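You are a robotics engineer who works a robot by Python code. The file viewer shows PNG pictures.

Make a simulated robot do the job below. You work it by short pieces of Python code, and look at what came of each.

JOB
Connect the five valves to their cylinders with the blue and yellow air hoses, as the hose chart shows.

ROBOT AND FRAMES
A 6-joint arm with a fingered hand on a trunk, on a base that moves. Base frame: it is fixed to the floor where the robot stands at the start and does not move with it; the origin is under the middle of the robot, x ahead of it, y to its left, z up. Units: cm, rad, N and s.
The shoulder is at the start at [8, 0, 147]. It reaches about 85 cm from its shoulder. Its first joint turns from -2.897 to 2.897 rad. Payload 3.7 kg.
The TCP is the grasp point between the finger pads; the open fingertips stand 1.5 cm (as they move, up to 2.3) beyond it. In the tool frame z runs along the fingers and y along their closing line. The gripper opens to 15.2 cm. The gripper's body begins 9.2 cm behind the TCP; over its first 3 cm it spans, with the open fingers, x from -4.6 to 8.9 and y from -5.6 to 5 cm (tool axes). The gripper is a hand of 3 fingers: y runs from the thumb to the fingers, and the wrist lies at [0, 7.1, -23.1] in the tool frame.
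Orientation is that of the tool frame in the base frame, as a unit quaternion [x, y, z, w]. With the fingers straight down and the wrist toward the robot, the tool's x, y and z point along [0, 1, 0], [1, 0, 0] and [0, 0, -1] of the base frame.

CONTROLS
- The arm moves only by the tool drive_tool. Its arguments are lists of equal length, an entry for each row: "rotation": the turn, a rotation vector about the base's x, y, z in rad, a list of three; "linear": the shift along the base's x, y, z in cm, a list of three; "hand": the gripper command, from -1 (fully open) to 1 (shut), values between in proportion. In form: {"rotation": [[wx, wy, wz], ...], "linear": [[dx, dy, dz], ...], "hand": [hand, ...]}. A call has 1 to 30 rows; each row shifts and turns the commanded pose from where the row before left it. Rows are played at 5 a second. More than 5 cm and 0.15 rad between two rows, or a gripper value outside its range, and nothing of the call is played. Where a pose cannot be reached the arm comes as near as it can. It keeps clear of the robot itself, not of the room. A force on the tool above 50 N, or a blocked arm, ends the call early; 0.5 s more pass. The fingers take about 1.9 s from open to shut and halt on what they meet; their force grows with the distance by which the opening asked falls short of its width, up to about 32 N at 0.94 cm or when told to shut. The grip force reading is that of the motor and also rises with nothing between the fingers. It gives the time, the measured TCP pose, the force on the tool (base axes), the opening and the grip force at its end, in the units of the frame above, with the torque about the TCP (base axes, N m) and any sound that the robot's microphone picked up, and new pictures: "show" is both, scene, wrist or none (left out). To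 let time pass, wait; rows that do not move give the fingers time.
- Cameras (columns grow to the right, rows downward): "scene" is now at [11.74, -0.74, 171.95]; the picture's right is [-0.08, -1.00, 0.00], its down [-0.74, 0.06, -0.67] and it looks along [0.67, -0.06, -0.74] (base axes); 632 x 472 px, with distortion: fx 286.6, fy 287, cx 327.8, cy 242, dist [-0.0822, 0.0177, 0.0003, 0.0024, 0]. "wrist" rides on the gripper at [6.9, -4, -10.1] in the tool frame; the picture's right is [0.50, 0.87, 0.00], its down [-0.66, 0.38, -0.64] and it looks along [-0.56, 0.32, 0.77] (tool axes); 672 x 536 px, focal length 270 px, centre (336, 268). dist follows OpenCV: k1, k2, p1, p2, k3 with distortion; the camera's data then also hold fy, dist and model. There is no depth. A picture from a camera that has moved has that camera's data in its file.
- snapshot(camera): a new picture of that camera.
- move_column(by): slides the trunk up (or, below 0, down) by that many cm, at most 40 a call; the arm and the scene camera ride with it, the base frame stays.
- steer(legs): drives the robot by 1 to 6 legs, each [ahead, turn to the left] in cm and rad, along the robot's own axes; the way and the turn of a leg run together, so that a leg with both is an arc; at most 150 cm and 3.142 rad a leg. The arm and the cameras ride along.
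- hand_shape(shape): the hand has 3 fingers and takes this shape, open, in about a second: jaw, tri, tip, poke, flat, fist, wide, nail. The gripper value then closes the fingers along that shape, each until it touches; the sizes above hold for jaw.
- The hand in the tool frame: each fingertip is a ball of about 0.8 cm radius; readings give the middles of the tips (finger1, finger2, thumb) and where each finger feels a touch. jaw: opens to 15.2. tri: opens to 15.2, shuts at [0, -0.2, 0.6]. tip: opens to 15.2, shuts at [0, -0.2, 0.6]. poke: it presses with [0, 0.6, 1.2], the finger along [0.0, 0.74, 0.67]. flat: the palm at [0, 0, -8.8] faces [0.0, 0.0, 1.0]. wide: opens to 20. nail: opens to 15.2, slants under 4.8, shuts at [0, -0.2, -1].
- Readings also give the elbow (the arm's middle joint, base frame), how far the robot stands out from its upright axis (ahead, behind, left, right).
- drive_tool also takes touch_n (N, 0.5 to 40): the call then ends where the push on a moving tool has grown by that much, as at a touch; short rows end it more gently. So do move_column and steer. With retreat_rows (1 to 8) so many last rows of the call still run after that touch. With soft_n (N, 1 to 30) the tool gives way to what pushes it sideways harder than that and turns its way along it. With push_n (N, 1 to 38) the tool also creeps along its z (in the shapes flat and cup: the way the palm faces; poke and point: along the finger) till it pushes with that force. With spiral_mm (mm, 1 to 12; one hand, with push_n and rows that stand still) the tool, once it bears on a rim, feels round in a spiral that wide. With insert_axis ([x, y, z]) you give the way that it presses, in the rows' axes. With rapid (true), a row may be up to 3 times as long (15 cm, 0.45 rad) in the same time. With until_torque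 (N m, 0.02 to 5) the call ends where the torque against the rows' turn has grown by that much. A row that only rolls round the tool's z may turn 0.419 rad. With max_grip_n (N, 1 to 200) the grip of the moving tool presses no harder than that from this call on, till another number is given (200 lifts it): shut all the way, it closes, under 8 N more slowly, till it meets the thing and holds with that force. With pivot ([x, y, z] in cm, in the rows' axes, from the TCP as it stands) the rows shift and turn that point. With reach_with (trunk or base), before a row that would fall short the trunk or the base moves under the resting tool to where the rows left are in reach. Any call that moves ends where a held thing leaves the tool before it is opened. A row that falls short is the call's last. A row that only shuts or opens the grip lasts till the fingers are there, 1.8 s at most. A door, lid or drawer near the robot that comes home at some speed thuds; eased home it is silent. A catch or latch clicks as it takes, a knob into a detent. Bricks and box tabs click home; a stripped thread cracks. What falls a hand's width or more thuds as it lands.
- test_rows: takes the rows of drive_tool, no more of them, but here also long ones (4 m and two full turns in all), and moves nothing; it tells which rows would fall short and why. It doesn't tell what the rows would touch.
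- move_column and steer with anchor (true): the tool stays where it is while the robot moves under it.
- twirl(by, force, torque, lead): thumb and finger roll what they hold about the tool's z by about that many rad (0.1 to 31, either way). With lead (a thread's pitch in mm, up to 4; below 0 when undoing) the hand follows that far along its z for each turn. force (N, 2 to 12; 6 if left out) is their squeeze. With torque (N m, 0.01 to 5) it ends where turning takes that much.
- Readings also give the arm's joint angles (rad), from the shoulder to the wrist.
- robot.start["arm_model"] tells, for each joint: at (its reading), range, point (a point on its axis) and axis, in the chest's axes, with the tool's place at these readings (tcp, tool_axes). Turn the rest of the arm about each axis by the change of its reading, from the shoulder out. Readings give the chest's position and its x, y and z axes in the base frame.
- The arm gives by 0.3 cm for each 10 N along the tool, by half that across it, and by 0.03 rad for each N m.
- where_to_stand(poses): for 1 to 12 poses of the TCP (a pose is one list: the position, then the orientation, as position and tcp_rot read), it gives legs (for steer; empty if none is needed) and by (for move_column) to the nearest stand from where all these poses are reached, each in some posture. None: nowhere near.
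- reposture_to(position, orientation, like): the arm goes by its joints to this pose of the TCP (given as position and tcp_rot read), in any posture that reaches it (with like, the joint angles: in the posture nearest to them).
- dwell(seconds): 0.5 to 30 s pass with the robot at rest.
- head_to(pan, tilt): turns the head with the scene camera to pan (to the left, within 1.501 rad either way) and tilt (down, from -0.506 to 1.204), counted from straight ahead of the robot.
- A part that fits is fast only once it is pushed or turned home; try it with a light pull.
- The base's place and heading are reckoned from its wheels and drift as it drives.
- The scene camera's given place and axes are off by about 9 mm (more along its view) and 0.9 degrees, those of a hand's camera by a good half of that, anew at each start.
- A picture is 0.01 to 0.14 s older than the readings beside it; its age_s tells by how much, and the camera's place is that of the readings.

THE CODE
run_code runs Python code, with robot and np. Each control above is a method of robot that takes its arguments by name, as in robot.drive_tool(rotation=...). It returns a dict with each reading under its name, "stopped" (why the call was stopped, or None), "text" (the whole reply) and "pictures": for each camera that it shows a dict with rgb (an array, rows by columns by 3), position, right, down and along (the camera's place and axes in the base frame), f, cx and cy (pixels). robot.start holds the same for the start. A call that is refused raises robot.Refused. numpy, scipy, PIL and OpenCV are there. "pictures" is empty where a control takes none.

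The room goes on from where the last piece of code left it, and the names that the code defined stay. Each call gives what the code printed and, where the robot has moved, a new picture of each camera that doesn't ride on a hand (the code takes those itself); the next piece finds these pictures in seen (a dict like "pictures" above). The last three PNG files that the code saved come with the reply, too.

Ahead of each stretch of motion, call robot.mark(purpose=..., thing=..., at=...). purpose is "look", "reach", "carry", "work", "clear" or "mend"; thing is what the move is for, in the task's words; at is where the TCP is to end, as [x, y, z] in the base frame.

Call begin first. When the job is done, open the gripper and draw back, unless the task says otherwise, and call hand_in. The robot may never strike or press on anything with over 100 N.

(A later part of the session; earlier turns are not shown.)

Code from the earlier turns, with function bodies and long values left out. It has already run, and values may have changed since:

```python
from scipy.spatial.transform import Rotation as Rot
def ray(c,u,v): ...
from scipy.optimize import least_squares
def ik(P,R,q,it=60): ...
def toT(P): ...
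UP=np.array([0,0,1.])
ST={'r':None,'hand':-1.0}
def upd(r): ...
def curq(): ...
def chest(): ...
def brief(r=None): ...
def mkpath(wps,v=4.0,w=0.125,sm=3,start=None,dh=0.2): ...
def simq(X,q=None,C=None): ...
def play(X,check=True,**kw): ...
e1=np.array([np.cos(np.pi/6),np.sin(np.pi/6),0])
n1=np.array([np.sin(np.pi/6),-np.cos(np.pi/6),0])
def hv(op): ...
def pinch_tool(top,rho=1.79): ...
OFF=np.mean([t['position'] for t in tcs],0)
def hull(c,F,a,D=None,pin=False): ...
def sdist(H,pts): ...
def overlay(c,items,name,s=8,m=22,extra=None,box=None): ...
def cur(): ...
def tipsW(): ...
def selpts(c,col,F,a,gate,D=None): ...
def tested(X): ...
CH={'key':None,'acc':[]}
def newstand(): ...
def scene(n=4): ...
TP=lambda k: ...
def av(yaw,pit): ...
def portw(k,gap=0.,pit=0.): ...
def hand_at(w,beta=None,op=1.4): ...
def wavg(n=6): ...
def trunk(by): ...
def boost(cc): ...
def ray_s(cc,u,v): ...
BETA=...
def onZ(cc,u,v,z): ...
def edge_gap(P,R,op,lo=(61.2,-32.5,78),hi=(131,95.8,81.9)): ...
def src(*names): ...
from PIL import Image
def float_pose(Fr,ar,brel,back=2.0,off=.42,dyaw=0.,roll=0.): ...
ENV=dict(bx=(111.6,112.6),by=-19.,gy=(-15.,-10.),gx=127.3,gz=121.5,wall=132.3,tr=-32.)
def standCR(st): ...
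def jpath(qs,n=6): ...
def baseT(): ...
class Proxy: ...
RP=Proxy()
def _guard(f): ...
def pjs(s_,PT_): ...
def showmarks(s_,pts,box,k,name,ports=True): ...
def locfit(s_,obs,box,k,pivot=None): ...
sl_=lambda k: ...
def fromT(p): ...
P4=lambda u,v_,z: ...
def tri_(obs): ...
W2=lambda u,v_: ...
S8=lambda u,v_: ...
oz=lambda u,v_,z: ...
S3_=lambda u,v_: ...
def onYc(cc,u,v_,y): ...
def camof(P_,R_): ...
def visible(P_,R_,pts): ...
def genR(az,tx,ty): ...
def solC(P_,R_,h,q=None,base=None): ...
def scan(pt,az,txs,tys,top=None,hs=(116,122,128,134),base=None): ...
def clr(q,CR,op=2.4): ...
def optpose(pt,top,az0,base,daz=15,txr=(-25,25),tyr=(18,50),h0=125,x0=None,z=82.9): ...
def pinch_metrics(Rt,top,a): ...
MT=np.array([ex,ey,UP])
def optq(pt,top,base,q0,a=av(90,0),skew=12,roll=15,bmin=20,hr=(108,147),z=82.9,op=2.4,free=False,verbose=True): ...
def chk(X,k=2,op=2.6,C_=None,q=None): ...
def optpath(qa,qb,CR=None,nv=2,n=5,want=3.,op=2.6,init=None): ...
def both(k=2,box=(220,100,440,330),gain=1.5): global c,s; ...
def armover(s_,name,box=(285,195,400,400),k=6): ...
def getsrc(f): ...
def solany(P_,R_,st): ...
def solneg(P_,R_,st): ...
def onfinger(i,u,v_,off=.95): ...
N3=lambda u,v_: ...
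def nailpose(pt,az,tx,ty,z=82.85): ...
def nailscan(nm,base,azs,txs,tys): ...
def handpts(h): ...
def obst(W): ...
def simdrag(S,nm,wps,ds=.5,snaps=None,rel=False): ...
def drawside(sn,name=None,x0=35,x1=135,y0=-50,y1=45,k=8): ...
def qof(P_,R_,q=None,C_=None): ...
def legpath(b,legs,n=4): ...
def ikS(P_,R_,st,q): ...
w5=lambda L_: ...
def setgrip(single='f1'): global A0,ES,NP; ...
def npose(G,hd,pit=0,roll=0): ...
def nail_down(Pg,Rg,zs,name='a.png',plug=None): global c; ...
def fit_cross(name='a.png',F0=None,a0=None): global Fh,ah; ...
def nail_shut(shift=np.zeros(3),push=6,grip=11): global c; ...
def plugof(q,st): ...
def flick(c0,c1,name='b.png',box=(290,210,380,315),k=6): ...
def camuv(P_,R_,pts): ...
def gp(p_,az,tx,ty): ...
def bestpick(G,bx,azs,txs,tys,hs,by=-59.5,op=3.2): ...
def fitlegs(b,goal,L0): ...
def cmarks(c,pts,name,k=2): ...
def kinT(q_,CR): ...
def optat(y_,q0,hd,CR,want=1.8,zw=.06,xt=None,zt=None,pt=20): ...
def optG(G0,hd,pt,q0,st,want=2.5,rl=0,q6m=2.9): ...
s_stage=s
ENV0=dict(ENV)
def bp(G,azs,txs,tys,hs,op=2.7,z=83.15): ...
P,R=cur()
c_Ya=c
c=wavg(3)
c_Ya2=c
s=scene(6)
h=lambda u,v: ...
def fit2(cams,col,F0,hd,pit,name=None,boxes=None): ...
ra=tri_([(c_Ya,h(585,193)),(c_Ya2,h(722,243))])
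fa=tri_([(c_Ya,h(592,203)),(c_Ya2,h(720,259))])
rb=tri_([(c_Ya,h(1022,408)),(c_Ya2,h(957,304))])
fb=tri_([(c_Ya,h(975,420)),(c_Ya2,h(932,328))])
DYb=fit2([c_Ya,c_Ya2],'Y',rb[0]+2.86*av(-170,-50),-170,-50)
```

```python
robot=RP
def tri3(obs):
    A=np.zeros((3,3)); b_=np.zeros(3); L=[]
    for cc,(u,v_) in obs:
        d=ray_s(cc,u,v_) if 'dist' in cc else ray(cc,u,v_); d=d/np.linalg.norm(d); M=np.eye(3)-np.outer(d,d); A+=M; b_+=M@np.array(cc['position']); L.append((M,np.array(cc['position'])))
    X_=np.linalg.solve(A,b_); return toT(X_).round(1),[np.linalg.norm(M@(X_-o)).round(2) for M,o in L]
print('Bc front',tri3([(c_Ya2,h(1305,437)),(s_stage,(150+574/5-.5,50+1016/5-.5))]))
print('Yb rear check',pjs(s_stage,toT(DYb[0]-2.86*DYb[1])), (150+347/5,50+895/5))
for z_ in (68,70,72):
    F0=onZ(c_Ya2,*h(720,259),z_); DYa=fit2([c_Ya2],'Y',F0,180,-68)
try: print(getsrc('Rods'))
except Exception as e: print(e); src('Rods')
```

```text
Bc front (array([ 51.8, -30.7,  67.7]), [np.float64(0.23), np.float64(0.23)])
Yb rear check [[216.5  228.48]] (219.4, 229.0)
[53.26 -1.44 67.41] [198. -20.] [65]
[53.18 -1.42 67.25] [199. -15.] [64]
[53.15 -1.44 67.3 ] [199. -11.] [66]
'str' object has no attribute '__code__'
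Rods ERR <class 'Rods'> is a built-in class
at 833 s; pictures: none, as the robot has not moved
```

```python
robot=RP
robot=RP
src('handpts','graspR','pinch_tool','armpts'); print(BETA,e1,n1)
ST['shape']='jaw'
DANG={'Ya':(np.array([53.2,-1.6,67.6]),180,-68),'Yb':(np.array([53.0,-12.6,70.1]),183,-65),'Bc':(np.array([51.8,-30.7,67.7]),190,-66)}
for k,(F_,hd,pit) in DANG.items():
    for ro in (0,-30,30):
        P_,R_=float_pose(fromT(F_),fromT(av(hd,pit)),62,roll=ro); print(k,ro,edge_gap(P_,R_,3.0),(MT@R_)[:,2].round(2),'cam',toT(P_+R_@OFF).round(1))
ST['shape']='nail'
```

```text
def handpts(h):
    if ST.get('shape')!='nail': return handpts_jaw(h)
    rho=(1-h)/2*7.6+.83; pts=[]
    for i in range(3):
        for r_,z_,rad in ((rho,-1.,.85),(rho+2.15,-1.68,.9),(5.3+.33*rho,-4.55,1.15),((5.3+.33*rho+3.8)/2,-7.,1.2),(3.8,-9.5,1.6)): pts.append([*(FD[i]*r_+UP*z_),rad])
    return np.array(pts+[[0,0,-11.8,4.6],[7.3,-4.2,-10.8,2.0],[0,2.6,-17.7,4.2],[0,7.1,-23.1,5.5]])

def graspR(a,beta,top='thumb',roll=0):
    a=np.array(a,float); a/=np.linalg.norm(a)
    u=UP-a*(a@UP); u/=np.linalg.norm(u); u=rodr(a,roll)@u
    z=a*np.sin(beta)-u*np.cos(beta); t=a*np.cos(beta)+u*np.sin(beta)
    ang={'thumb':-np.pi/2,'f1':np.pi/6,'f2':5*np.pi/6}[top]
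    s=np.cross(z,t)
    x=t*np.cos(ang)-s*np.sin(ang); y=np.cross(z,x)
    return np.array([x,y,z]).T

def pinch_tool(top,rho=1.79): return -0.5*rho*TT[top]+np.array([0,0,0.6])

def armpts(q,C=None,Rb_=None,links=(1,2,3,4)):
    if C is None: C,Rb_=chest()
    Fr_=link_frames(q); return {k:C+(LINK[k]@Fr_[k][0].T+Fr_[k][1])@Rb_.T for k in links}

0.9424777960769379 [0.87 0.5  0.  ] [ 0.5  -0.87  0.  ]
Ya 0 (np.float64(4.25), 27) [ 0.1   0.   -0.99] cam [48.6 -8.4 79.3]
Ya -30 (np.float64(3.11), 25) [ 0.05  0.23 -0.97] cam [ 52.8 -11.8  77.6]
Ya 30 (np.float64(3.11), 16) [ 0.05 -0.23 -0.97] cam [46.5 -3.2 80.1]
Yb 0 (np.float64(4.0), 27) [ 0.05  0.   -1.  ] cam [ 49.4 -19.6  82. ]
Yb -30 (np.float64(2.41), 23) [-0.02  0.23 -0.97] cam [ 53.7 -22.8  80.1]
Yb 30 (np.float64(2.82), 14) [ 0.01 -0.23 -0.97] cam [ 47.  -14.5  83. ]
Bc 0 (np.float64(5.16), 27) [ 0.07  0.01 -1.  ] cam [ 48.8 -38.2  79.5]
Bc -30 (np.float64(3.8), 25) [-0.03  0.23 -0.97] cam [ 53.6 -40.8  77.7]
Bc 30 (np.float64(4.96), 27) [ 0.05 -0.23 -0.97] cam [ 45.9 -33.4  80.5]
at 833 s; pictures: none, as the robot has not moved
```

```python
robot=RP
ST['shape']='jaw'
def sols(P_,R_,st,op=2.0,n=10):
    CR=standCR(st); d=CR[1].T@(P_-CR[0]); out=[]
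    for q6 in (-2.6,-.5,1.,2.6):
        q_,e=ik(d,CR[1].T@R_,np.array([-np.arctan2(d[1],d[0]-8),.3,1.6,0,-1.3,q6]))
        if e<.02 and q_[1]>-.33 and q_[4]>-2 and .45<q_[2]<2.56 and not any(np.abs(q_-o).max()<.05 for o,_ in out): out.append((q_,clr(q_,CR,op)['arm-table']))
    return [(q_.round(2).tolist(),round(float(cl),1)) for q_,cl in out]
for k,(F_,hd,pit) in DANG.items():
    P_,R_=float_pose(fromT(F_),fromT(av(hd,pit)),62)
    for st_ in [(47,20),(47,28),(47,35),(47,45),(47,54)]:
        for tz in (112,122,130): 
            o=sols(P_,R_,(*st_,0,tz))
            if o: print(k,st_,tz,o)
ST['shape']='nail'
```

```text
Ya (47, 20) 112 [([2.01, -0.25, 2.53, 0.66, -1.79, 2.52], -1.7)]
Ya (47, 28) 112 [([1.87, -0.03, 2.32, 0.59, -1.74, 2.62], 1.2)]
Ya (47, 28) 122 [([1.87, -0.14, 2.02, 0.59, -1.4, 2.39], 2.1)]
Ya (47, 28) 130 [([1.87, -0.15, 1.73, 0.64, -1.15, 2.21], 7.5)]
Ya (47, 35) 112 [([1.81, 0.15, 2.09, 0.55, -1.67, 2.64], 2.6)]
Ya (47, 35) 122 [([1.81, 0.05, 1.81, 0.56, -1.35, 2.44], 3.5)]
Ya (47, 35) 130 [([1.81, 0.05, 1.51, 0.62, -1.1, 2.26], 7.5)]
Ya (47, 45) 112 [([1.75, 0.41, 1.69, 0.52, -1.53, 2.61], 3.7)]
Ya (47, 45) 122 [([1.75, 0.34, 1.41, 0.55, -1.23, 2.43], 6.5)]
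Ya (47, 45) 130 [([1.75, 0.37, 1.06, 0.65, -0.96, 2.22], 7.5)]
Ya (47, 54) 112 [([1.72, 0.67, 1.21, 0.51, -1.33, 2.52], 5.3)]
Ya (47, 54) 122 [([1.72, 0.68, 0.83, 0.6, -1.0, 2.3], 7.5)]
Yb (47, 20) 112 [([1.81, 0.1, 2.28, 0.55, -1.83, 2.64], 2.2)]
Yb (47, 20) 122 [([1.81, -0.04, 2.03, 0.53, -1.48, 2.43], 2.7)]
Yb (47, 20) 130 [([1.81, -0.07, 1.75, 0.57, -1.22, 2.27], 8.3)]
Yb (47, 28) 112 [([1.76, 0.3, 2.0, 0.51, -1.73, 2.63], 3.2)]
Yb (47, 28) 122 [([1.76, 0.18, 1.75, 0.51, -1.41, 2.45], 4.6)]
Yb (47, 28) 130 [([1.76, 0.16, 1.48, 0.56, -1.15, 2.29], 8.3)]
Yb (47, 35) 112 [([1.73, 0.47, 1.7, 0.49, -1.61, 2.59], 3.9)]
Yb (47, 35) 122 [([1.73, 0.38, 1.45, 0.51, -1.31, 2.43], 6.9)]
Yb (47, 35) 130 [([1.73, 0.39, 1.14, 0.57, -1.04, 2.26], 8.3)]
Yb (47, 45) 112 [([1.7, 0.77, 1.14, 0.48, -1.36, 2.49], 6.2)]
Yb (47, 45) 122 [([1.7, 0.76, 0.77, 0.56, -1.03, 2.29], 8.3)]
Bc (47, 20) 112 [([1.76, 0.56, 1.44, 0.58, -1.53, 2.39], 5.0)]
Bc (47, 20) 122 [([1.76, 0.52, 1.13, 0.62, -1.24, 2.19], 8.5)]
Bc (47, 20) 130 [([1.76, 0.62, 0.64, 0.75, -0.93, 1.91], 8.5)]
Bc (47, 28) 112 [([1.74, 0.84, 0.89, 0.59, -1.29, 2.26], 8.5)]
at 833 s; pictures: none, as the robot has not moved
```

```python
robot=RP
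ST['shape']='jaw'
for k in ['1IN','1OUT','LIFT_IN','LIFT_OUT','4IN','4OUT','CLAMP_OUT','CLAMP_IN']:
    P_,R_=hand_at(portw(k,-1.3),beta=np.radians(62))
    for st_ in [(47,20),(47,28),(47,36),(47,54)]:
        o=[(tz,sols(P_,R_,(*st_,0,tz))) for tz in ((122,134) if TP(k)[2]<100 else (134,146))]
        print(k,st_,[(tz,x[0]) for tz,x in o if x])
ST['shape']='nail'
```

```text
1IN (47, 20) [(122, ([-0.48, 0.22, 1.94, 0.25, -1.32, 1.25], 3.3)), (134, ([-0.48, 0.14, 1.58, 0.32, -0.89, 1.11], 10.1))]
1IN (47, 28) [(122, ([-0.26, 0.14, 2.05, 0.42, -1.41, 1.08], 2.5)), (134, ([-0.26, 0.05, 1.69, 0.49, -1.0, 0.87], 10.2))]
1IN (47, 36) [(122, ([-0.0, 0.11, 2.08, 0.59, -1.52, 0.9], 2.3)), (134, ([-0.0, 0.02, 1.72, 0.65, -1.14, 0.63], 10.2))]
1IN (47, 54) [(122, ([0.53, 0.24, 1.9, 0.86, -1.77, 0.54], 3.6)), (134, ([0.53, 0.16, 1.54, 0.84, -1.48, 0.21], 10.2))]
1OUT (47, 20) [(122, ([-0.48, 0.31, 2.06, 0.25, -1.53, 1.3], 4.4)), (134, ([-0.48, 0.16, 1.78, 0.27, -1.11, 1.19], 13.8))]
1OUT (47, 28) [(122, ([-0.26, 0.24, 2.18, 0.41, -1.62, 1.17], 3.5)), (134, ([-0.26, 0.08, 1.89, 0.44, -1.21, 0.98], 13.4))]
1OUT (47, 36) [(122, ([-0.0, 0.22, 2.21, 0.59, -1.72, 1.03], 3.3)), (134, ([-0.0, 0.05, 1.93, 0.6, -1.33, 0.77], 13.2))]
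1OUT (47, 54) [(122, ([0.53, 0.33, 2.03, 0.91, -1.91, 0.71], 4.7)), (134, ([0.53, 0.18, 1.75, 0.84, -1.63, 0.38], 14.0))]
LIFT_IN (47, 20) [(134, ([-0.89, 0.68, 1.41, -0.07, -1.22, 1.6], 23.5)), (146, ([-0.89, 0.6, 1.08, -0.09, -0.82, 1.63], 28.7))]
LIFT_IN (47, 28) [(134, ([-0.77, 0.52, 1.71, 0.03, -1.36, 1.49], 20.0)), (146, ([-0.77, 0.4, 1.43, 0.03, -0.97, 1.48], 28.4))]
LIFT_IN (47, 36) [(134, ([-0.62, 0.4, 1.94, 0.15, -1.48, 1.39], 17.7)), (146, ([-0.62, 0.25, 1.67, 0.17, -1.06, 1.32], 26.7))]
LIFT_IN (47, 54) [(134, ([-0.12, 0.24, 2.21, 0.51, -1.68, 1.1], 15.5)), (146, ([-0.12, 0.06, 1.93, 0.53, -1.28, 0.88], 25.4))]
LIFT_OUT (47, 20) [(134, ([-0.68, 0.44, 1.87, 0.1, -1.44, 1.43], 18.4)), (146, ([-0.68, 0.3, 1.59, 0.11, -1.03, 1.39], 27.2))]
LIFT_OUT (47, 28) [(134, ([-0.5, 0.33, 2.05, 0.23, -1.54, 1.32], 16.7)), (146, ([-0.5, 0.17, 1.78, 0.26, -1.12, 1.21], 26.0))]
LIFT_OUT (47, 36) [(134, ([-0.28, 0.26, 2.17, 0.39, -1.63, 1.19], 15.7)), (146, ([-0.28, 0.09, 1.89, 0.42, -1.21, 1.01], 25.5))]
LIFT_OUT (47, 54) [(134, ([0.29, 0.26, 2.17, 0.78, -1.83, 0.88], 15.8)), (146, ([0.29, 0.09, 1.89, 0.75, -1.51, 0.56], 25.5))]
4IN (47, 20) [(122, ([0.02, 0.11, 2.09, 0.6, -1.53, 0.88], 2.3)), (134, ([0.02, 0.02, 1.73, 0.66, -1.16, 0.61], 10.2))]
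4IN (47, 28) [(122, ([0.28, 0.14, 2.05, 0.75, -1.65, 0.71], 2.6)), (134, ([0.28, 0.05, 1.68, 0.77, -1.32, 0.4], 10.1))]
4IN (47, 36) [(122, ([0.5, 0.22, 1.93, 0.85, -1.76, 0.56], 3.3)), (134, ([0.5, 0.14, 1.57, 0.84, -1.46, 0.23], 10.2))]
4IN (47, 54) [(122, ([0.85, 0.54, 1.41, 0.93, -1.88, 0.2], 7.5)), (134, ([0.85, 0.53, 0.97, 0.87, -1.59, -0.16], 10.2))]
4OUT (47, 20) [(122, ([0.02, 0.22, 2.22, 0.61, -1.73, 1.02], 3.2)), (134, ([0.02, 0.04, 1.93, 0.62, -1.34, 0.75], 13.2))]
4OUT (47, 28) [(122, ([0.28, 0.25, 2.17, 0.77, -1.82, 0.88], 3.6)), (134, ([0.28, 0.08, 1.89, 0.75, -1.49, 0.56], 13.4))]
4OUT (47, 36) [(122, ([0.5, 0.32, 2.06, 0.9, -1.9, 0.73], 4.5)), (134, ([0.5, 0.16, 1.78, 0.83, -1.62, 0.4], 13.9))]
4OUT (47, 54) [(122, ([0.85, 0.6, 1.54, 0.99, -1.99, 0.37], 9.7)), (134, ([0.85, 0.51, 1.24, 0.89, -1.75, 0.03], 16.3))]
CLAMP_OUT (47, 20) [(134, ([-0.35, 0.34, 2.19, 0.35, -1.71, 1.27], 16.9)), (146, ([-0.35, 0.13, 1.95, 0.36, -1.29, 1.11], 26.5))]
CLAMP_OUT (47, 28) [(134, ([-0.11, 0.3, 2.26, 0.53, -1.79, 1.15], 16.3)), (146, ([-0.11, 0.08, 2.02, 0.53, -1.39, 0.92], 26.1))]
CLAMP_OUT (47, 36) [(134, ([0.16, 0.31, 2.26, 0.72, -1.87, 1.03], 16.4)), (146, ([0.16, 0.09, 2.01, 0.68, -1.52, 0.73], 26.2))]
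CLAMP_OUT (47, 54) [(146, ([0.64, 0.29, 1.74, 0.89, -1.77, 0.38], 27.7))]
CLAMP_IN (47, 20) [(134, ([0.06, 0.3, 2.27, 0.65, -1.85, 1.08], 16.3)), (146, ([0.06, 0.08, 2.03, 0.62, -1.47, 0.8], 26.1))]
CLAMP_IN (47, 28) [(134, ([0.31, 0.33, 2.22, 0.82, -1.92, 0.96], 16.7)), (146, ([0.31, 0.12, 1.97, 0.76, -1.6, 0.63], 26.4))]
CLAMP_IN (47, 36) [(134, ([0.53, 0.4, 2.09, 0.95, -1.98, 0.82], 17.7)), (146, ([0.53, 0.21, 1.85, 0.85, -1.71, 0.47], 27.0))]
CLAMP_IN (47, 54) [(146, ([0.87, 0.55, 1.3, 0.91, -1.82, 0.1], 31.2))]
at 833 s; pictures: none, as the robot has not moved
```

```python
robot=RP
ST['shape']='jaw'
b=baseT(); print(b)
F_,hd,pit=DANG['Ya']; P_,R_=float_pose(fromT(F_),fromT(av(hd,pit)),62)
for L in ([[26,1.45]],[[8,1.1],[18,.4]],[[5,1.3],[22,.27]]):
    bb=legpath(b,L)[-1]; print(L,bb.round(1))
    for tz in (118,126,133): print('  ',tz,sols(P_,R_,(*bb,tz)))
ST['shape']='nail'
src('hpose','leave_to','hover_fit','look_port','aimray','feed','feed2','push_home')
```

```text
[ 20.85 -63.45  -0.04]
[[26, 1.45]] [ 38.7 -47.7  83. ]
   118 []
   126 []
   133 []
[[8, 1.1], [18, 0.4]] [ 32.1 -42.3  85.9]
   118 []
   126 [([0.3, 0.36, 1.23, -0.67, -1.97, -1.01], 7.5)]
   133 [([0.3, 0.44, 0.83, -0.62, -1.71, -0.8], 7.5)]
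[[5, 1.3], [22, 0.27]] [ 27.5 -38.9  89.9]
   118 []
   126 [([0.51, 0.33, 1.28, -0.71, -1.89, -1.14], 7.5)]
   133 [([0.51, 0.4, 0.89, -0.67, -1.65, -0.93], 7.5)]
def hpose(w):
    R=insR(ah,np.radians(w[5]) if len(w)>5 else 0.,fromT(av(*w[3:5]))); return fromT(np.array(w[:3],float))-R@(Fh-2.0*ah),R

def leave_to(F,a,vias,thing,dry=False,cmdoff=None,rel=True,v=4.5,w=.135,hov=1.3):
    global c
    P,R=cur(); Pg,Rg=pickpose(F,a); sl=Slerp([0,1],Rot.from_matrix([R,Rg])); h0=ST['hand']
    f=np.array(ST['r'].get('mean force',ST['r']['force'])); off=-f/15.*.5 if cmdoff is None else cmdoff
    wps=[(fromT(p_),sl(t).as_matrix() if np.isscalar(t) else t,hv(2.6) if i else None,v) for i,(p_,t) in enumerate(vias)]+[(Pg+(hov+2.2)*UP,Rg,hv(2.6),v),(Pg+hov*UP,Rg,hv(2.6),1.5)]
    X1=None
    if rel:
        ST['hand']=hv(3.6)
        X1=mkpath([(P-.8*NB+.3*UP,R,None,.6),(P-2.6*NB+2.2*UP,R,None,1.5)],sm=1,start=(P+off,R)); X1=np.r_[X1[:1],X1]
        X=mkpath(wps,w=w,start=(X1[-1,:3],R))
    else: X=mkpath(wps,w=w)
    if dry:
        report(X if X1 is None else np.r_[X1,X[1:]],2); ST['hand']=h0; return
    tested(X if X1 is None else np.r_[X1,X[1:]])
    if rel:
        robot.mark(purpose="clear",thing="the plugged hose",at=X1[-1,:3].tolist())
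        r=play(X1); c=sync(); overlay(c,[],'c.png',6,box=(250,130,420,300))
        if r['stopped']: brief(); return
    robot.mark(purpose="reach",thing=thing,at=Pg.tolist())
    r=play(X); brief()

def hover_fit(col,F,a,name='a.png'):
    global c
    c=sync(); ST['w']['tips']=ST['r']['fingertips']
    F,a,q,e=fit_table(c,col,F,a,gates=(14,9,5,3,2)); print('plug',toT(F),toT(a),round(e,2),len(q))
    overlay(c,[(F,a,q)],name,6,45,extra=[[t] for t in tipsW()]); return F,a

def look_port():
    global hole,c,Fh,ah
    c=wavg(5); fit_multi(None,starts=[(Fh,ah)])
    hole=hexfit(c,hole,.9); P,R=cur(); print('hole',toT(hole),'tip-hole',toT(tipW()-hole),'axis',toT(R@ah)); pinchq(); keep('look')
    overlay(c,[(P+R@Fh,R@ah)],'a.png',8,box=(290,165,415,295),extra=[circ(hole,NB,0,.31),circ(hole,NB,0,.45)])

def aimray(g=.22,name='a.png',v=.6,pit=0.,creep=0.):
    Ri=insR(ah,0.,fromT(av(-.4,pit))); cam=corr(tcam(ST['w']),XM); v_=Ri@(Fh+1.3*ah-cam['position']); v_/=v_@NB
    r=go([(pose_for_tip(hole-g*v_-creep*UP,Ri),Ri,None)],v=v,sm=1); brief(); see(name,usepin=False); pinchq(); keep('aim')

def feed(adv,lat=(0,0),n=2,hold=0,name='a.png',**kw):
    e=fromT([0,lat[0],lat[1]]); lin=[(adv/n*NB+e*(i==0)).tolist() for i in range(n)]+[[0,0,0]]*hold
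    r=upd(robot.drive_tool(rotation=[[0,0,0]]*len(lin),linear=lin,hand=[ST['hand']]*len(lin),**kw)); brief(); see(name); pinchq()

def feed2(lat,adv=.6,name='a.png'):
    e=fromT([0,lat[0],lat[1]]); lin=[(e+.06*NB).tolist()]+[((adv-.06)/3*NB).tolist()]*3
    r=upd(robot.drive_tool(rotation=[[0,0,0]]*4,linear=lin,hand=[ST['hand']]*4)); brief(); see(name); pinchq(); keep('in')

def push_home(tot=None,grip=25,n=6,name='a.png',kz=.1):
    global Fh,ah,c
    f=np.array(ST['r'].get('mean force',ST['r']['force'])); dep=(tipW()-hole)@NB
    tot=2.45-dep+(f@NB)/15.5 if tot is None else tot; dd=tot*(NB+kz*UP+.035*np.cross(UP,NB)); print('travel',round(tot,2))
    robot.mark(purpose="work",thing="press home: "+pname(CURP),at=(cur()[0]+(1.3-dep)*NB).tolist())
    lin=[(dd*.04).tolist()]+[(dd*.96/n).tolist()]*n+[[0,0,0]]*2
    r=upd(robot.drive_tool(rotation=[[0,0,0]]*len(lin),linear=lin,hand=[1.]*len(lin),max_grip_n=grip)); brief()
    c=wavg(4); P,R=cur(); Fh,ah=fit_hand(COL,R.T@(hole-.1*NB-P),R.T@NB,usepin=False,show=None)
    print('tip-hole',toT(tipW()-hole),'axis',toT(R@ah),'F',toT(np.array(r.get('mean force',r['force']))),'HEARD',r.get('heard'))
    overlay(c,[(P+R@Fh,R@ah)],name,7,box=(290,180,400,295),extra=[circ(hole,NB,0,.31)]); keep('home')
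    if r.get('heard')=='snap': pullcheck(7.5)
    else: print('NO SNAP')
at 833 s; pictures: none, as the robot has not moved
```

```python
robot=RP
b=baseT(); L=[[5,1.3],[22,.27]]; qq_=curq(); P,R=cur()
for bb in legpath(b,L,3):
    o=ikS(P,R,(*bb,chest()[0][2]),qq_); qq_=o[0]; print(bb.round(1),o); assert o[1]<.1
robot.mark(purpose='reach',thing='yellow hose',at=P_.tolist())
r=upd(robot.steer(legs=L,anchor=True)); newstand(); brief(); print(baseT())
c=wavg(3); Image.fromarray(c['rgb']).resize((1344,1072),Image.LANCZOS).save('a.png')
```

```text
[ 22.5 -63.1  24.8] (array([-0.72,  0.5 ,  0.94,  0.19, -0.46,  2.99]), np.float64(0.0), 'cam-table', np.float64(16.2))
[ 23.8 -62.1  49.6] (array([-0.24,  0.38,  1.14,  0.24, -0.55,  2.92]), np.float64(0.0), 'cam-table', np.float64(16.2))
[ 24.6 -60.6  74.4] (array([ 0.28,  0.32,  1.23,  0.35, -0.6 ,  2.79]), np.float64(0.0), 'cam-table', np.float64(16.2))
[ 26.2 -53.5  79.6] (array([ 0.46,  0.11,  1.53,  0.42, -0.72,  2.71]), np.float64(0.0), 'cam-table', np.float64(16.2))
[ 27.2 -46.2  84.8] (array([ 0.7 , -0.06,  1.73,  0.56, -0.81,  2.54]), np.float64(0.0), 'cam-table', np.float64(16.2))
[ 27.5 -38.9  89.9] (array([ 1.03, -0.18,  1.85,  0.73, -0.95,  2.29]), np.float64(0.0), 'cam-table', np.float64(16.2))
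t 848.7 stop None P [47.438, -16.086, 89.01] F [0.71, -0.59, 0.3] w 3.25 ff 0.0 q [0.995, -0.194, 0.0, 1.861, 0.719, -0.941, 2.313] chest z 144.21
   fingertips [[2.12, 1.2, -0.97], [-2.08, 1.19, -0.9], [0.02, -2.42, -1.07]]
[ 27.64 -39.11  90.72]
at 849 s; pictures: scene, a.png
```

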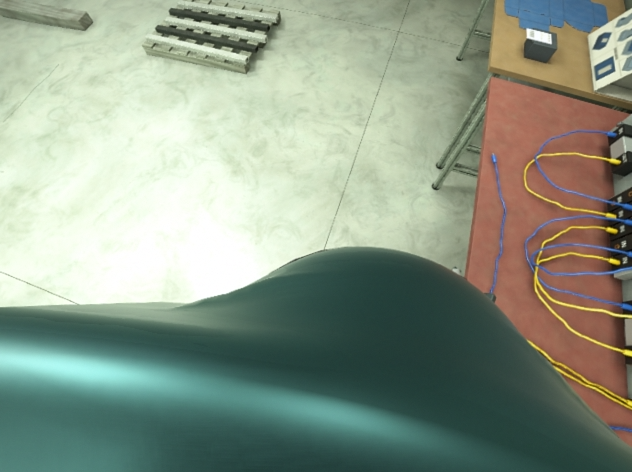

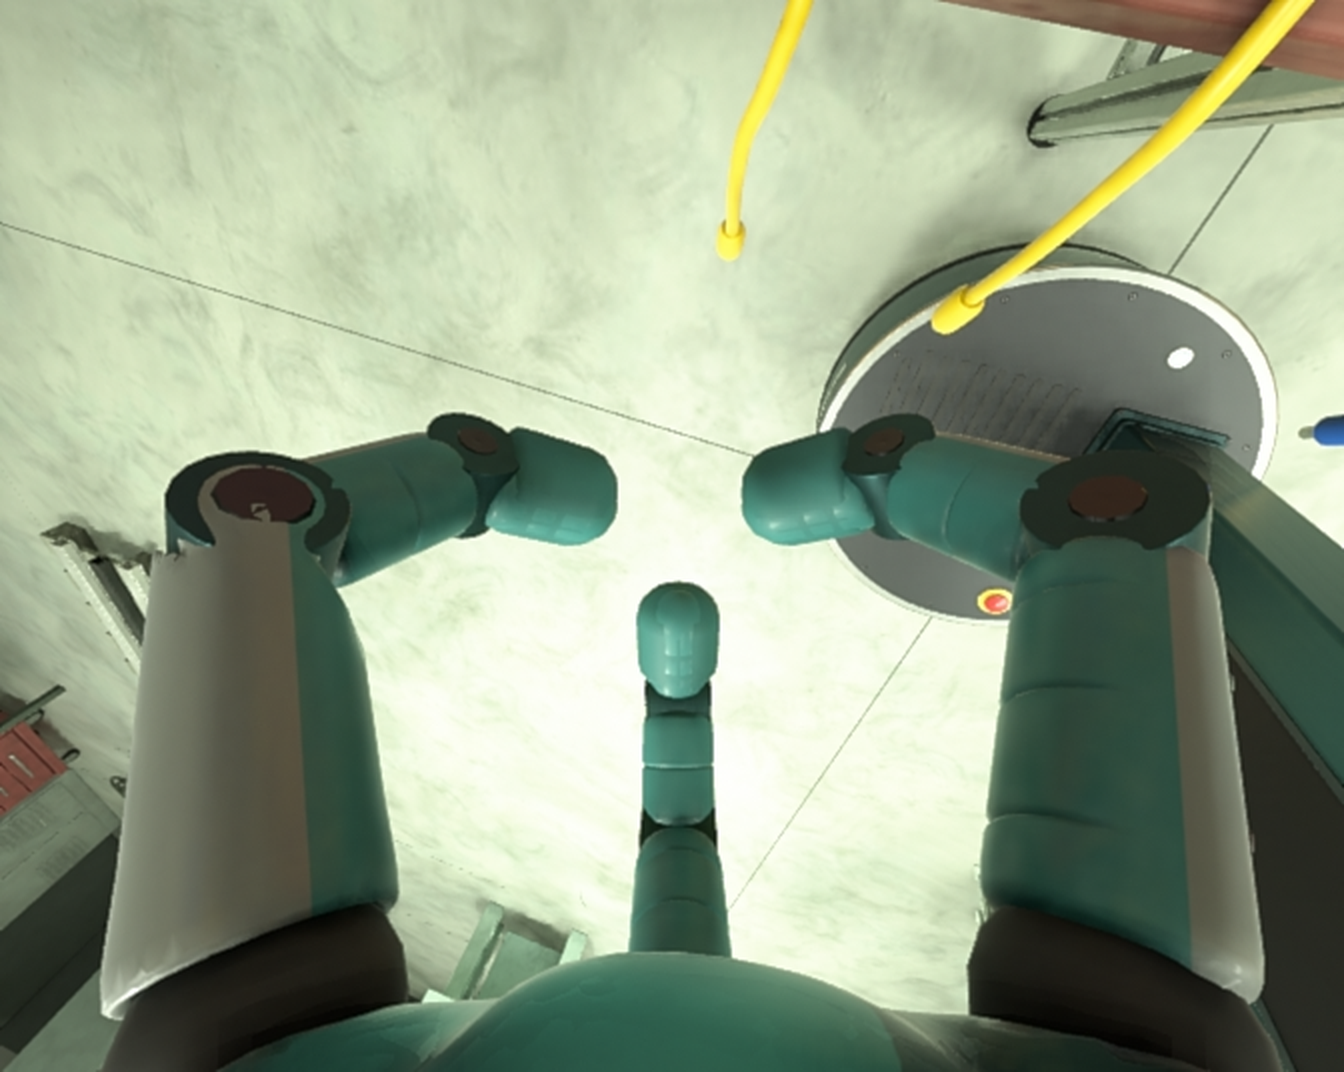

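```python
robot=RP
s=scene(5); box=(460,60,632,380)
showmarks(s,[(61.5,95.5,81.9),(61.5,50,81.9),(61.5,20,81.9),(66.5,52,82.5)],box,4,'b.png')
Fn=fit2([c],'Y',onZ(c,*h(942,324),70.1),183,-65); print('Yb now',onZ(c,*h(967,296),toT(DYb[0]-2.86*DYb[1])[2]),'before',onZ(c_Ya2,*h(957,304),toT(DYb[0]-2.86*DYb[1])[2]))
print('Ya now',onZ(c,*h(733,231),70.),'before',onZ(c_Ya2,*h(722,241),70.))
print('floor line',onZ(c,*h(0,224),0),onZ(c,*h(750,455),0),onZ(c_Ya2,*h(0,231),0),onZ(c_Ya2,*h(750,457),0))
```

```text
[ 52.34 -11.83  71.2 ] [183. -63.] [76]
Yb now [ 53.58 -11.86  72.68] before [ 54.45 -12.52  72.68]
Ya now [53.38 -1.3  70.  ] before [54.4  -1.77 70.  ]
floor line [  6.55 188.99   0.  ] [ 7.68 -2.63  0.  ] [ 11.39 191.47   0.  ] [ 8.69 -2.25  0.  ]
at 849 s; pictures: b.png
```

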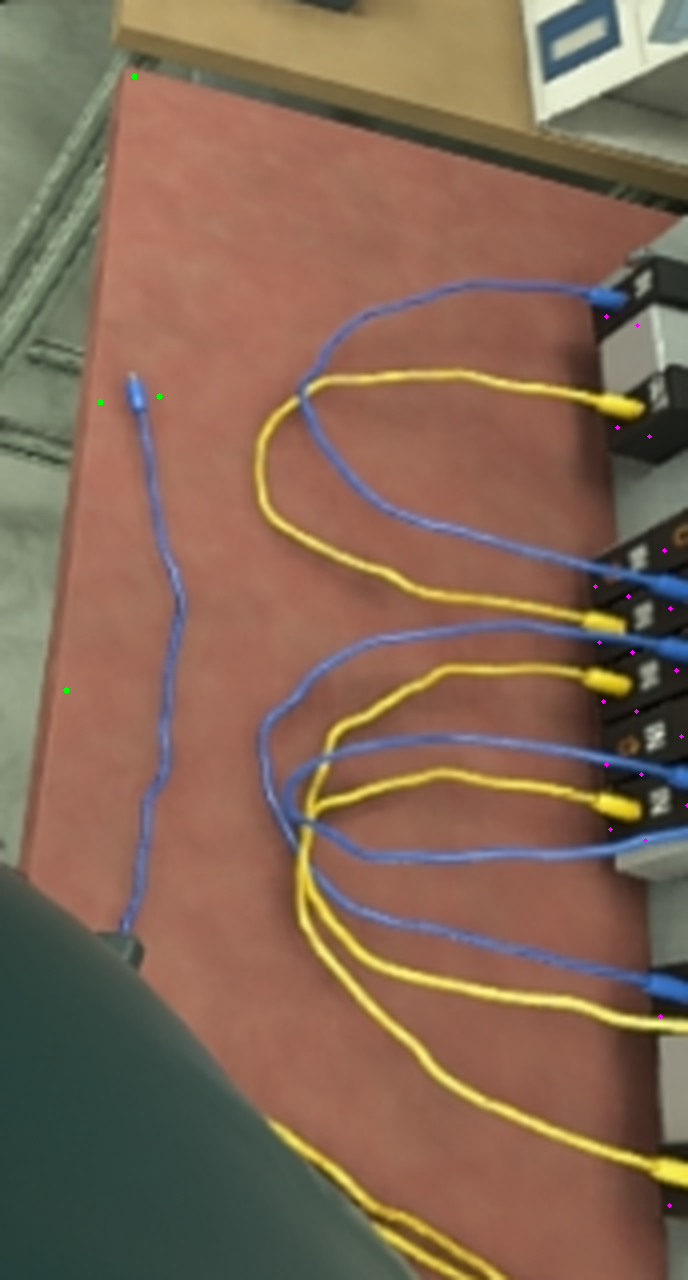

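```python
robot=RP
def reanchor(dth,d,pv):
    RP.shift(np.radians(dth),d,np.array(pv,float)); CH['key']=None; CH['acc'].clear(); newstand(); print('base',baseT())
reanchor(-1.3,(.95,-.55),(53.5,-6))
c=wavg(3); print('Yb now',onZ(c,*h(967,296),72.68),'Ya',onZ(c,*h(733,231),70.))
r=upd(robot.hand_shape(shape='jaw')); ST['shape']='jaw'; ST['hand']=-1.; brief()
F_,hd,pit=DANG['Ya']; Pg,Rg=float_pose(fromT(F_),fromT(av(hd,pit)),62)
b=baseT()
for tz in (144.2,138): print(sols(Pg+fromT(np.array([-2,0,10.])),Rg,(*b,tz)))
print(curq())
```

```text
base [ 27.85 -39.06  89.42]
Yb now [ 54.39 -12.41  72.68] Ya [54.43 -1.85 70.  ]
t 849.6 stop None P [48.283, -16.754, 89.0] F [0.01, 0.7, 0.1] w 14.58 ff 0.1 q [0.995, -0.194, 0.0, 1.861, 0.719, -0.941, 2.314] chest z 144.2
   fingertips [[7.19, 4.12, 0.59], [-7.16, 4.09, 0.77], [0.02, -8.16, 0.74]]
[([0.45, 0.38, 0.87, -0.65, -1.65, -0.87], 15.6)]
[([0.45, 0.31, 1.24, -0.69, -1.88, -1.05], 15.6)]
[ 0.99 -0.19  1.86  0.72 -0.94  2.31]
at 850 s; pictures: scene
```

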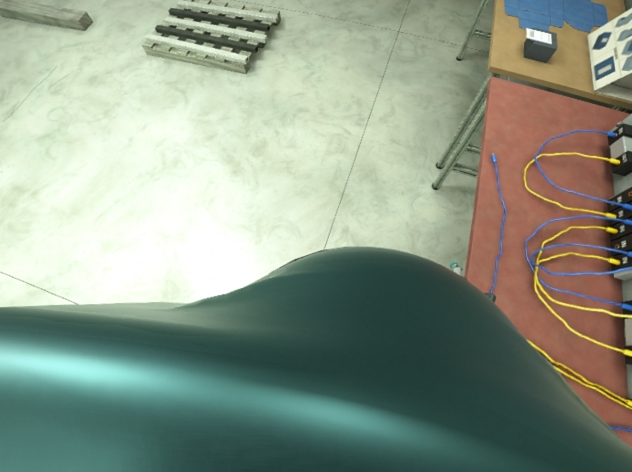

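```python
robot=RP
Ph=Pg+fromT(np.array([-2.5,0,14.])); qh=np.array(sols(Ph,Rg,(*b,144.2))[0][0]); qh=qof(Ph,Rg,qh)
X=mkpath([(P_,R_,hv(4.5)) for P_,R_ in jpath([curq(),qh],10)],v=3.5,w=.145)
qs,es=simq(X)
for x_,q_ in zip(X[::3],qs[::3]): print(toT(x_[:3]).round(1),q_.round(2),edge_gap(x_[:3],Rot.from_quat(x_[3:7]).as_matrix(),(1-x_[7])*7.6))
print(len(X),es.max())
```

```text
[50.9 -5.3 89. ] [ 1.   -0.2   1.86  0.72 -0.94  2.31] (np.float64(6.03), 0)
[51.7 -5.8 88.4] [ 0.98 -0.18  1.85  0.69 -0.97  2.22] (np.float64(6.06), 0)
[52.8 -6.4 87.5] [ 0.96 -0.16  1.82  0.63 -1.01  2.08] (np.float64(6.04), 0)
[54.4 -7.  86.7] [ 0.93 -0.13  1.77  0.55 -1.06  1.9 ] (np.float64(5.38), 0)
[56.9 -7.3 86.1] [ 0.87 -0.08  1.71  0.42 -1.14  1.6 ] (np.float64(4.33), 0)
[58.9 -6.4 86.1] [ 0.82 -0.04  1.64  0.29 -1.22  1.3 ] (np.float64(3.15), 9)
[60.2 -4.6 86.2] [ 0.77  0.01  1.58  0.16 -1.3   0.99] (np.float64(2.44), 18)
[60.3 -2.3 86. ] [ 0.72  0.05  1.51  0.03 -1.38  0.67] (np.float64(2.04), 18)
[59.5 -0.2 85.5] [ 0.67  0.1   1.45 -0.1  -1.46  0.35] (np.float64(2.3), 18)
[57.8  1.2 84.6] [ 0.62  0.15  1.38 -0.24 -1.55  0.03] (np.float64(2.95), 9)
[55.6  1.5 83.7] [ 0.56  0.2   1.31 -0.38 -1.64 -0.3 ] (np.float64(3.04), 9)
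[53.3  0.5 83.3] [ 0.51  0.25  1.24 -0.52 -1.73 -0.65] (np.float64(5.0), 9)
[51.3 -1.3 83.7] [ 0.45  0.3   1.17 -0.66 -1.81 -0.96] (np.float64(7.33), 11)
38 0.0005154299166735254
at 850 s; pictures: none, as the robot has not moved
```

```python
robot=RP
P,R=cur(); JP=jpath([curq(),qh],10)
X=mkpath([(P+(Ph-P)*(i+1)/10,R_,hv(4.5)) for i,(P_,R_) in enumerate(JP)],v=3.5,w=.145)
qs,es=simq(X)
for x_,q_ in zip(X[::3],qs[::3]): print(toT(x_[:3]).round(1),q_.round(2),edge_gap(x_[:3],Rot.from_quat(x_[3:7]).as_matrix(),(1-x_[7])*7.6))
print(len(X),es.max())
assert es.max()<.1
r=play(tested(X)); brief()
c=wavg(4); c_h1=c; Image.fromarray(c['rgb']).resize((1344,1072),Image.LANCZOS).save('a.png')
```

```text
[50.9 -5.3 89. ] [ 1.   -0.2   1.86  0.72 -0.94  2.31] (np.float64(6.03), 0)
[50.9 -5.2 88.9] [ 0.95 -0.19  1.87  0.65 -0.96  2.27] (np.float64(6.91), 0)
[51.  -5.1 88.7] [ 0.87 -0.18  1.88  0.55 -0.99  2.2 ] (np.float64(8.17), 0)
[51.  -4.9 88.4] [ 0.77 -0.16  1.87  0.43 -1.04  2.1 ] (np.float64(9.02), 0)
[51.  -4.5 87.9] [ 0.64 -0.15  1.84  0.28 -1.12  1.88] (np.float64(9.11), 0)
[51.  -4.2 87.4] [ 0.54 -0.14  1.8   0.17 -1.2   1.6 ] (np.float64(9.28), 0)
[51.  -3.8 86.9] [ 0.49 -0.14  1.76  0.07 -1.3   1.28] (np.float64(9.5), 9)
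[51.  -3.5 86.4] [ 0.47 -0.13  1.73 -0.02 -1.41  0.93] (np.float64(8.71), 9)
[51.  -3.1 85.9] [ 0.49 -0.11  1.71 -0.11 -1.53  0.53] (np.float64(8.13), 9)
[51.  -2.8 85.4] [ 0.5  -0.07  1.67 -0.23 -1.65  0.12] (np.float64(7.72), 9)
[51.1 -2.4 84.9] [ 0.51  0.02  1.59 -0.38 -1.75 -0.29] (np.float64(7.47), 9)
[51.1 -2.  84.4] [ 0.49  0.14  1.43 -0.53 -1.81 -0.67] (np.float64(7.44), 9)
[51.1 -1.6 83.9] [ 0.45  0.28  1.19 -0.66 -1.82 -0.96] (np.float64(7.61), 11)
38 0.0008975960964748288
t 858.0 stop None P [49.224, -13.151, 84.01] F [0.2, -0.0, 0.9] w 4.54 ff 0.1 q [0.447, 0.305, 0.0, 1.164, -0.67, -1.82, -0.998] chest z 144.2
   fingertips [[2.67, 1.49, 0.6], [-2.65, 1.52, 0.63], [0.04, -3.13, 0.68]]
   joints allow a turn about the tool's z of [0.524, -1.92]
at 858 s; pictures: scene, a.png
```

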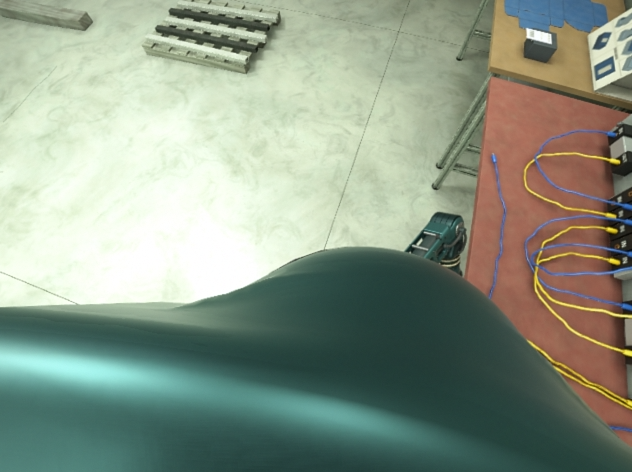

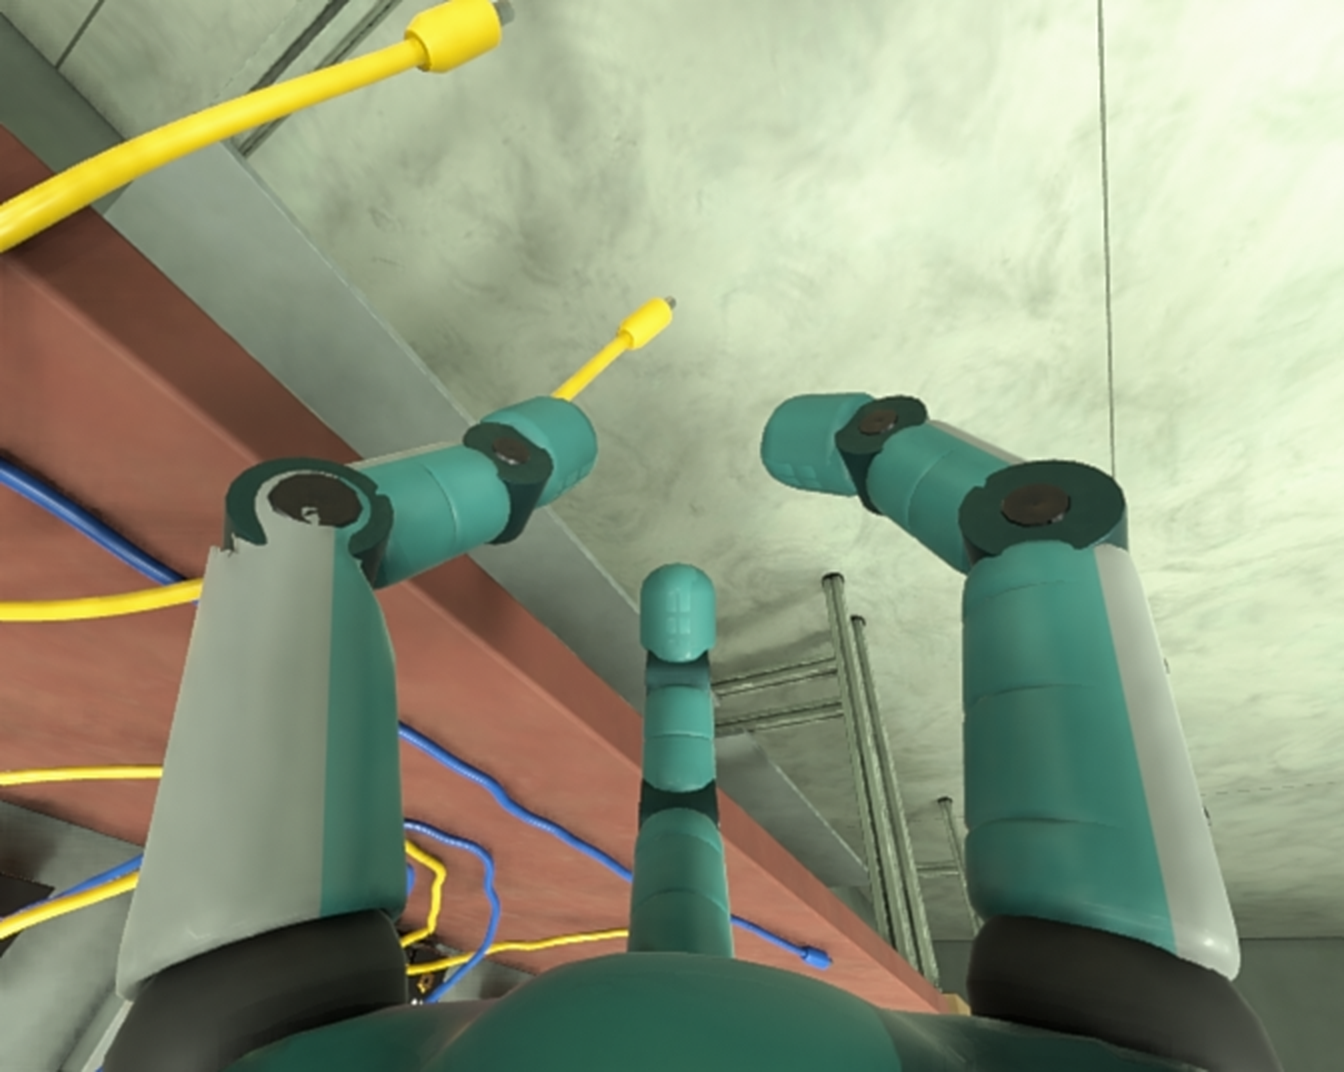

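```python
robot=RP
ra=tri_([(c_h1,h(630,337)),(c_Ya2,h(722,241))]); print(ra, tri_([(c_h1,h(420,53)),(c_Ya2,h(957,304))]))
DYa=fit2([c_h1,c_Ya2],'Y',ra[0]+2.86*av(175,-66),175,-66)
DYb2=fit2([c_h1,c_Ya2],'Y',toT(DYb[0]),183,-65)
overlay(boost(c_h1),[DYa],'a.png',10,box=(290,130,360,200))
```

```text
(array([54.48, -1.91, 70.6 ]), [np.float64(0.02), np.float64(0.02)]) (array([ 54.49, -12.48,  72.92]), [np.float64(0.0), np.float64(0.0)])
[53.58 -1.55 68.07] [155. -69.] [77, 56]
[ 53.12 -12.54  70.46] [183. -67.] [93, 66]
at 858 s; pictures: a.png
```

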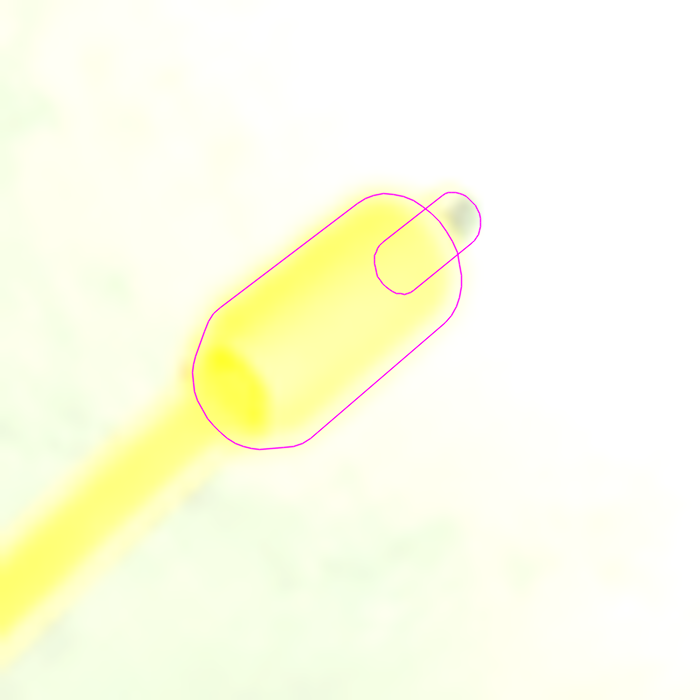

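```python
robot=RP
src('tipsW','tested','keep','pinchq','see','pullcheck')
Pg,Rg=float_pose(*DYa,62,back=2.1)
print(edge_gap(Pg,Rg,3.),[ (tz,sols(Pg,Rg,(*b,tz))) for tz in (130,134)])
def openpose(Fr,ar,op,back=2.2,up=.55,beta=62,roll=0):
    "pose for open fingers: the plug's axis lies 'up' over the middle of the two lower tips, which is 'back' behind the sleeve's front"
    P_,R_=float_pose(Fr,ar,beta,back=back,off=up,roll=roll); rho=op/2+.85
    return P_+R_@(pinch_tool('f1',1.4)-pinch_tool('f1',rho)),R_
print(pinch_tool('f1',1.4),pinch_tool('f1',4.54/2+.85),np.array(ST['r']['fingertips'])[1:].mean(0))
```

```text
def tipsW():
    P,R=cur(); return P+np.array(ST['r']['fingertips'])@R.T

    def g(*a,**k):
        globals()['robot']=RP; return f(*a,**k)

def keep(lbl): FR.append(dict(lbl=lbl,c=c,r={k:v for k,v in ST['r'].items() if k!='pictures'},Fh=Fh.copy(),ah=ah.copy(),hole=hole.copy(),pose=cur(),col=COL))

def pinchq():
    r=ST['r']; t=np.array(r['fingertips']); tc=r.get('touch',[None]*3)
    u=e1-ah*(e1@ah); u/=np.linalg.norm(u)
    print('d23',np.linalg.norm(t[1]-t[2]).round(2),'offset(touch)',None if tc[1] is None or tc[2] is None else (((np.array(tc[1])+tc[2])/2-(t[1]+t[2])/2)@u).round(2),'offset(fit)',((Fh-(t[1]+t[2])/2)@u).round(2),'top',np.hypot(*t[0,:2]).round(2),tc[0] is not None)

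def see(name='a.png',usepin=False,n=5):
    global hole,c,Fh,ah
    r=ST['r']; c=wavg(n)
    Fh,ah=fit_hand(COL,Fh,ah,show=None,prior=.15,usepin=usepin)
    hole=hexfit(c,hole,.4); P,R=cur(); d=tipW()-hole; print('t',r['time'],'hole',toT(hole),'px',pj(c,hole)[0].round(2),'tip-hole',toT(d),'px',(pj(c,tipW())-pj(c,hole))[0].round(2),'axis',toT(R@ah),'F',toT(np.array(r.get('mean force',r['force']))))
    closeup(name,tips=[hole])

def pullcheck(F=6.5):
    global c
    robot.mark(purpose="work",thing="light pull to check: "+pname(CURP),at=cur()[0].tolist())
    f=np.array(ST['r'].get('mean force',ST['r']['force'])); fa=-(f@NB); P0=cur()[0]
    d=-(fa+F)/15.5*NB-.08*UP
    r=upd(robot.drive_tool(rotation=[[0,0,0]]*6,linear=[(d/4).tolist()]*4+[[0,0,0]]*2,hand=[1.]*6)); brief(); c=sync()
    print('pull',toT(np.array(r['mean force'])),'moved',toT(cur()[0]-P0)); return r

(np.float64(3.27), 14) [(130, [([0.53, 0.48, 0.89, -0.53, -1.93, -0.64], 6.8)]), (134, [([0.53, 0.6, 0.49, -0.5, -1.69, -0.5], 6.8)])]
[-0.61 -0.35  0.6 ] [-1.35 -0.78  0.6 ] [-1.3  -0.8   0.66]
at 858 s; pictures: none, as the robot has not moved
```

```python
robot=RP
Pg,Rg=openpose(*DYa,3.0,back=2.25,up=.65,roll=8); print(edge_gap(Pg,Rg,3.),sols(Pg,Rg,(*b,131.5)),sols(Pg+12.7*UP,Rg,(*b,144.2)))
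X=mkpath([(Pg+12.7*UP,Rg,hv(3.0))],v=2.,w=.1)
r=play(tested(X)); r=trunk(-9)
c=wavg(4); c_h2=c
DYa=fit2([c_h2,c_h1],'Y',toT(DYa[0]),155,-69); DY1=fit2([c_h2],'Y',toT(DYa[0]),155,-69)
overlay(c,[DYa],'a.png',5,box=(230,130,430,330),extra=[[t] for t in tipsW()])
```

```text
(np.float64(2.93), 15) [([0.54, 0.67, 0.46, -0.44, -1.82, -0.44], 6.2)] [([0.54, 0.67, 0.46, -0.44, -1.82, -0.44], 15.9)]
t 861.8 stop None P [52.219, -13.687, 74.04] F [0.8, 0.29, 0.2] w 3.07 ff 0.0 q [0.552, 0.682, 0.0, 0.421, -0.443, -1.794, -0.435] chest z 135.31
   fingertips [[2.07, 1.25, 0.57], [-1.97, 1.24, 0.64], [0.08, -2.27, 0.6]]
[53.72 -1.5  67.75] [153. -70.] [125, 76]
[53.74 -1.5  67.73] [152. -71.] [126]
at 862 s; pictures: scene, a.png
```

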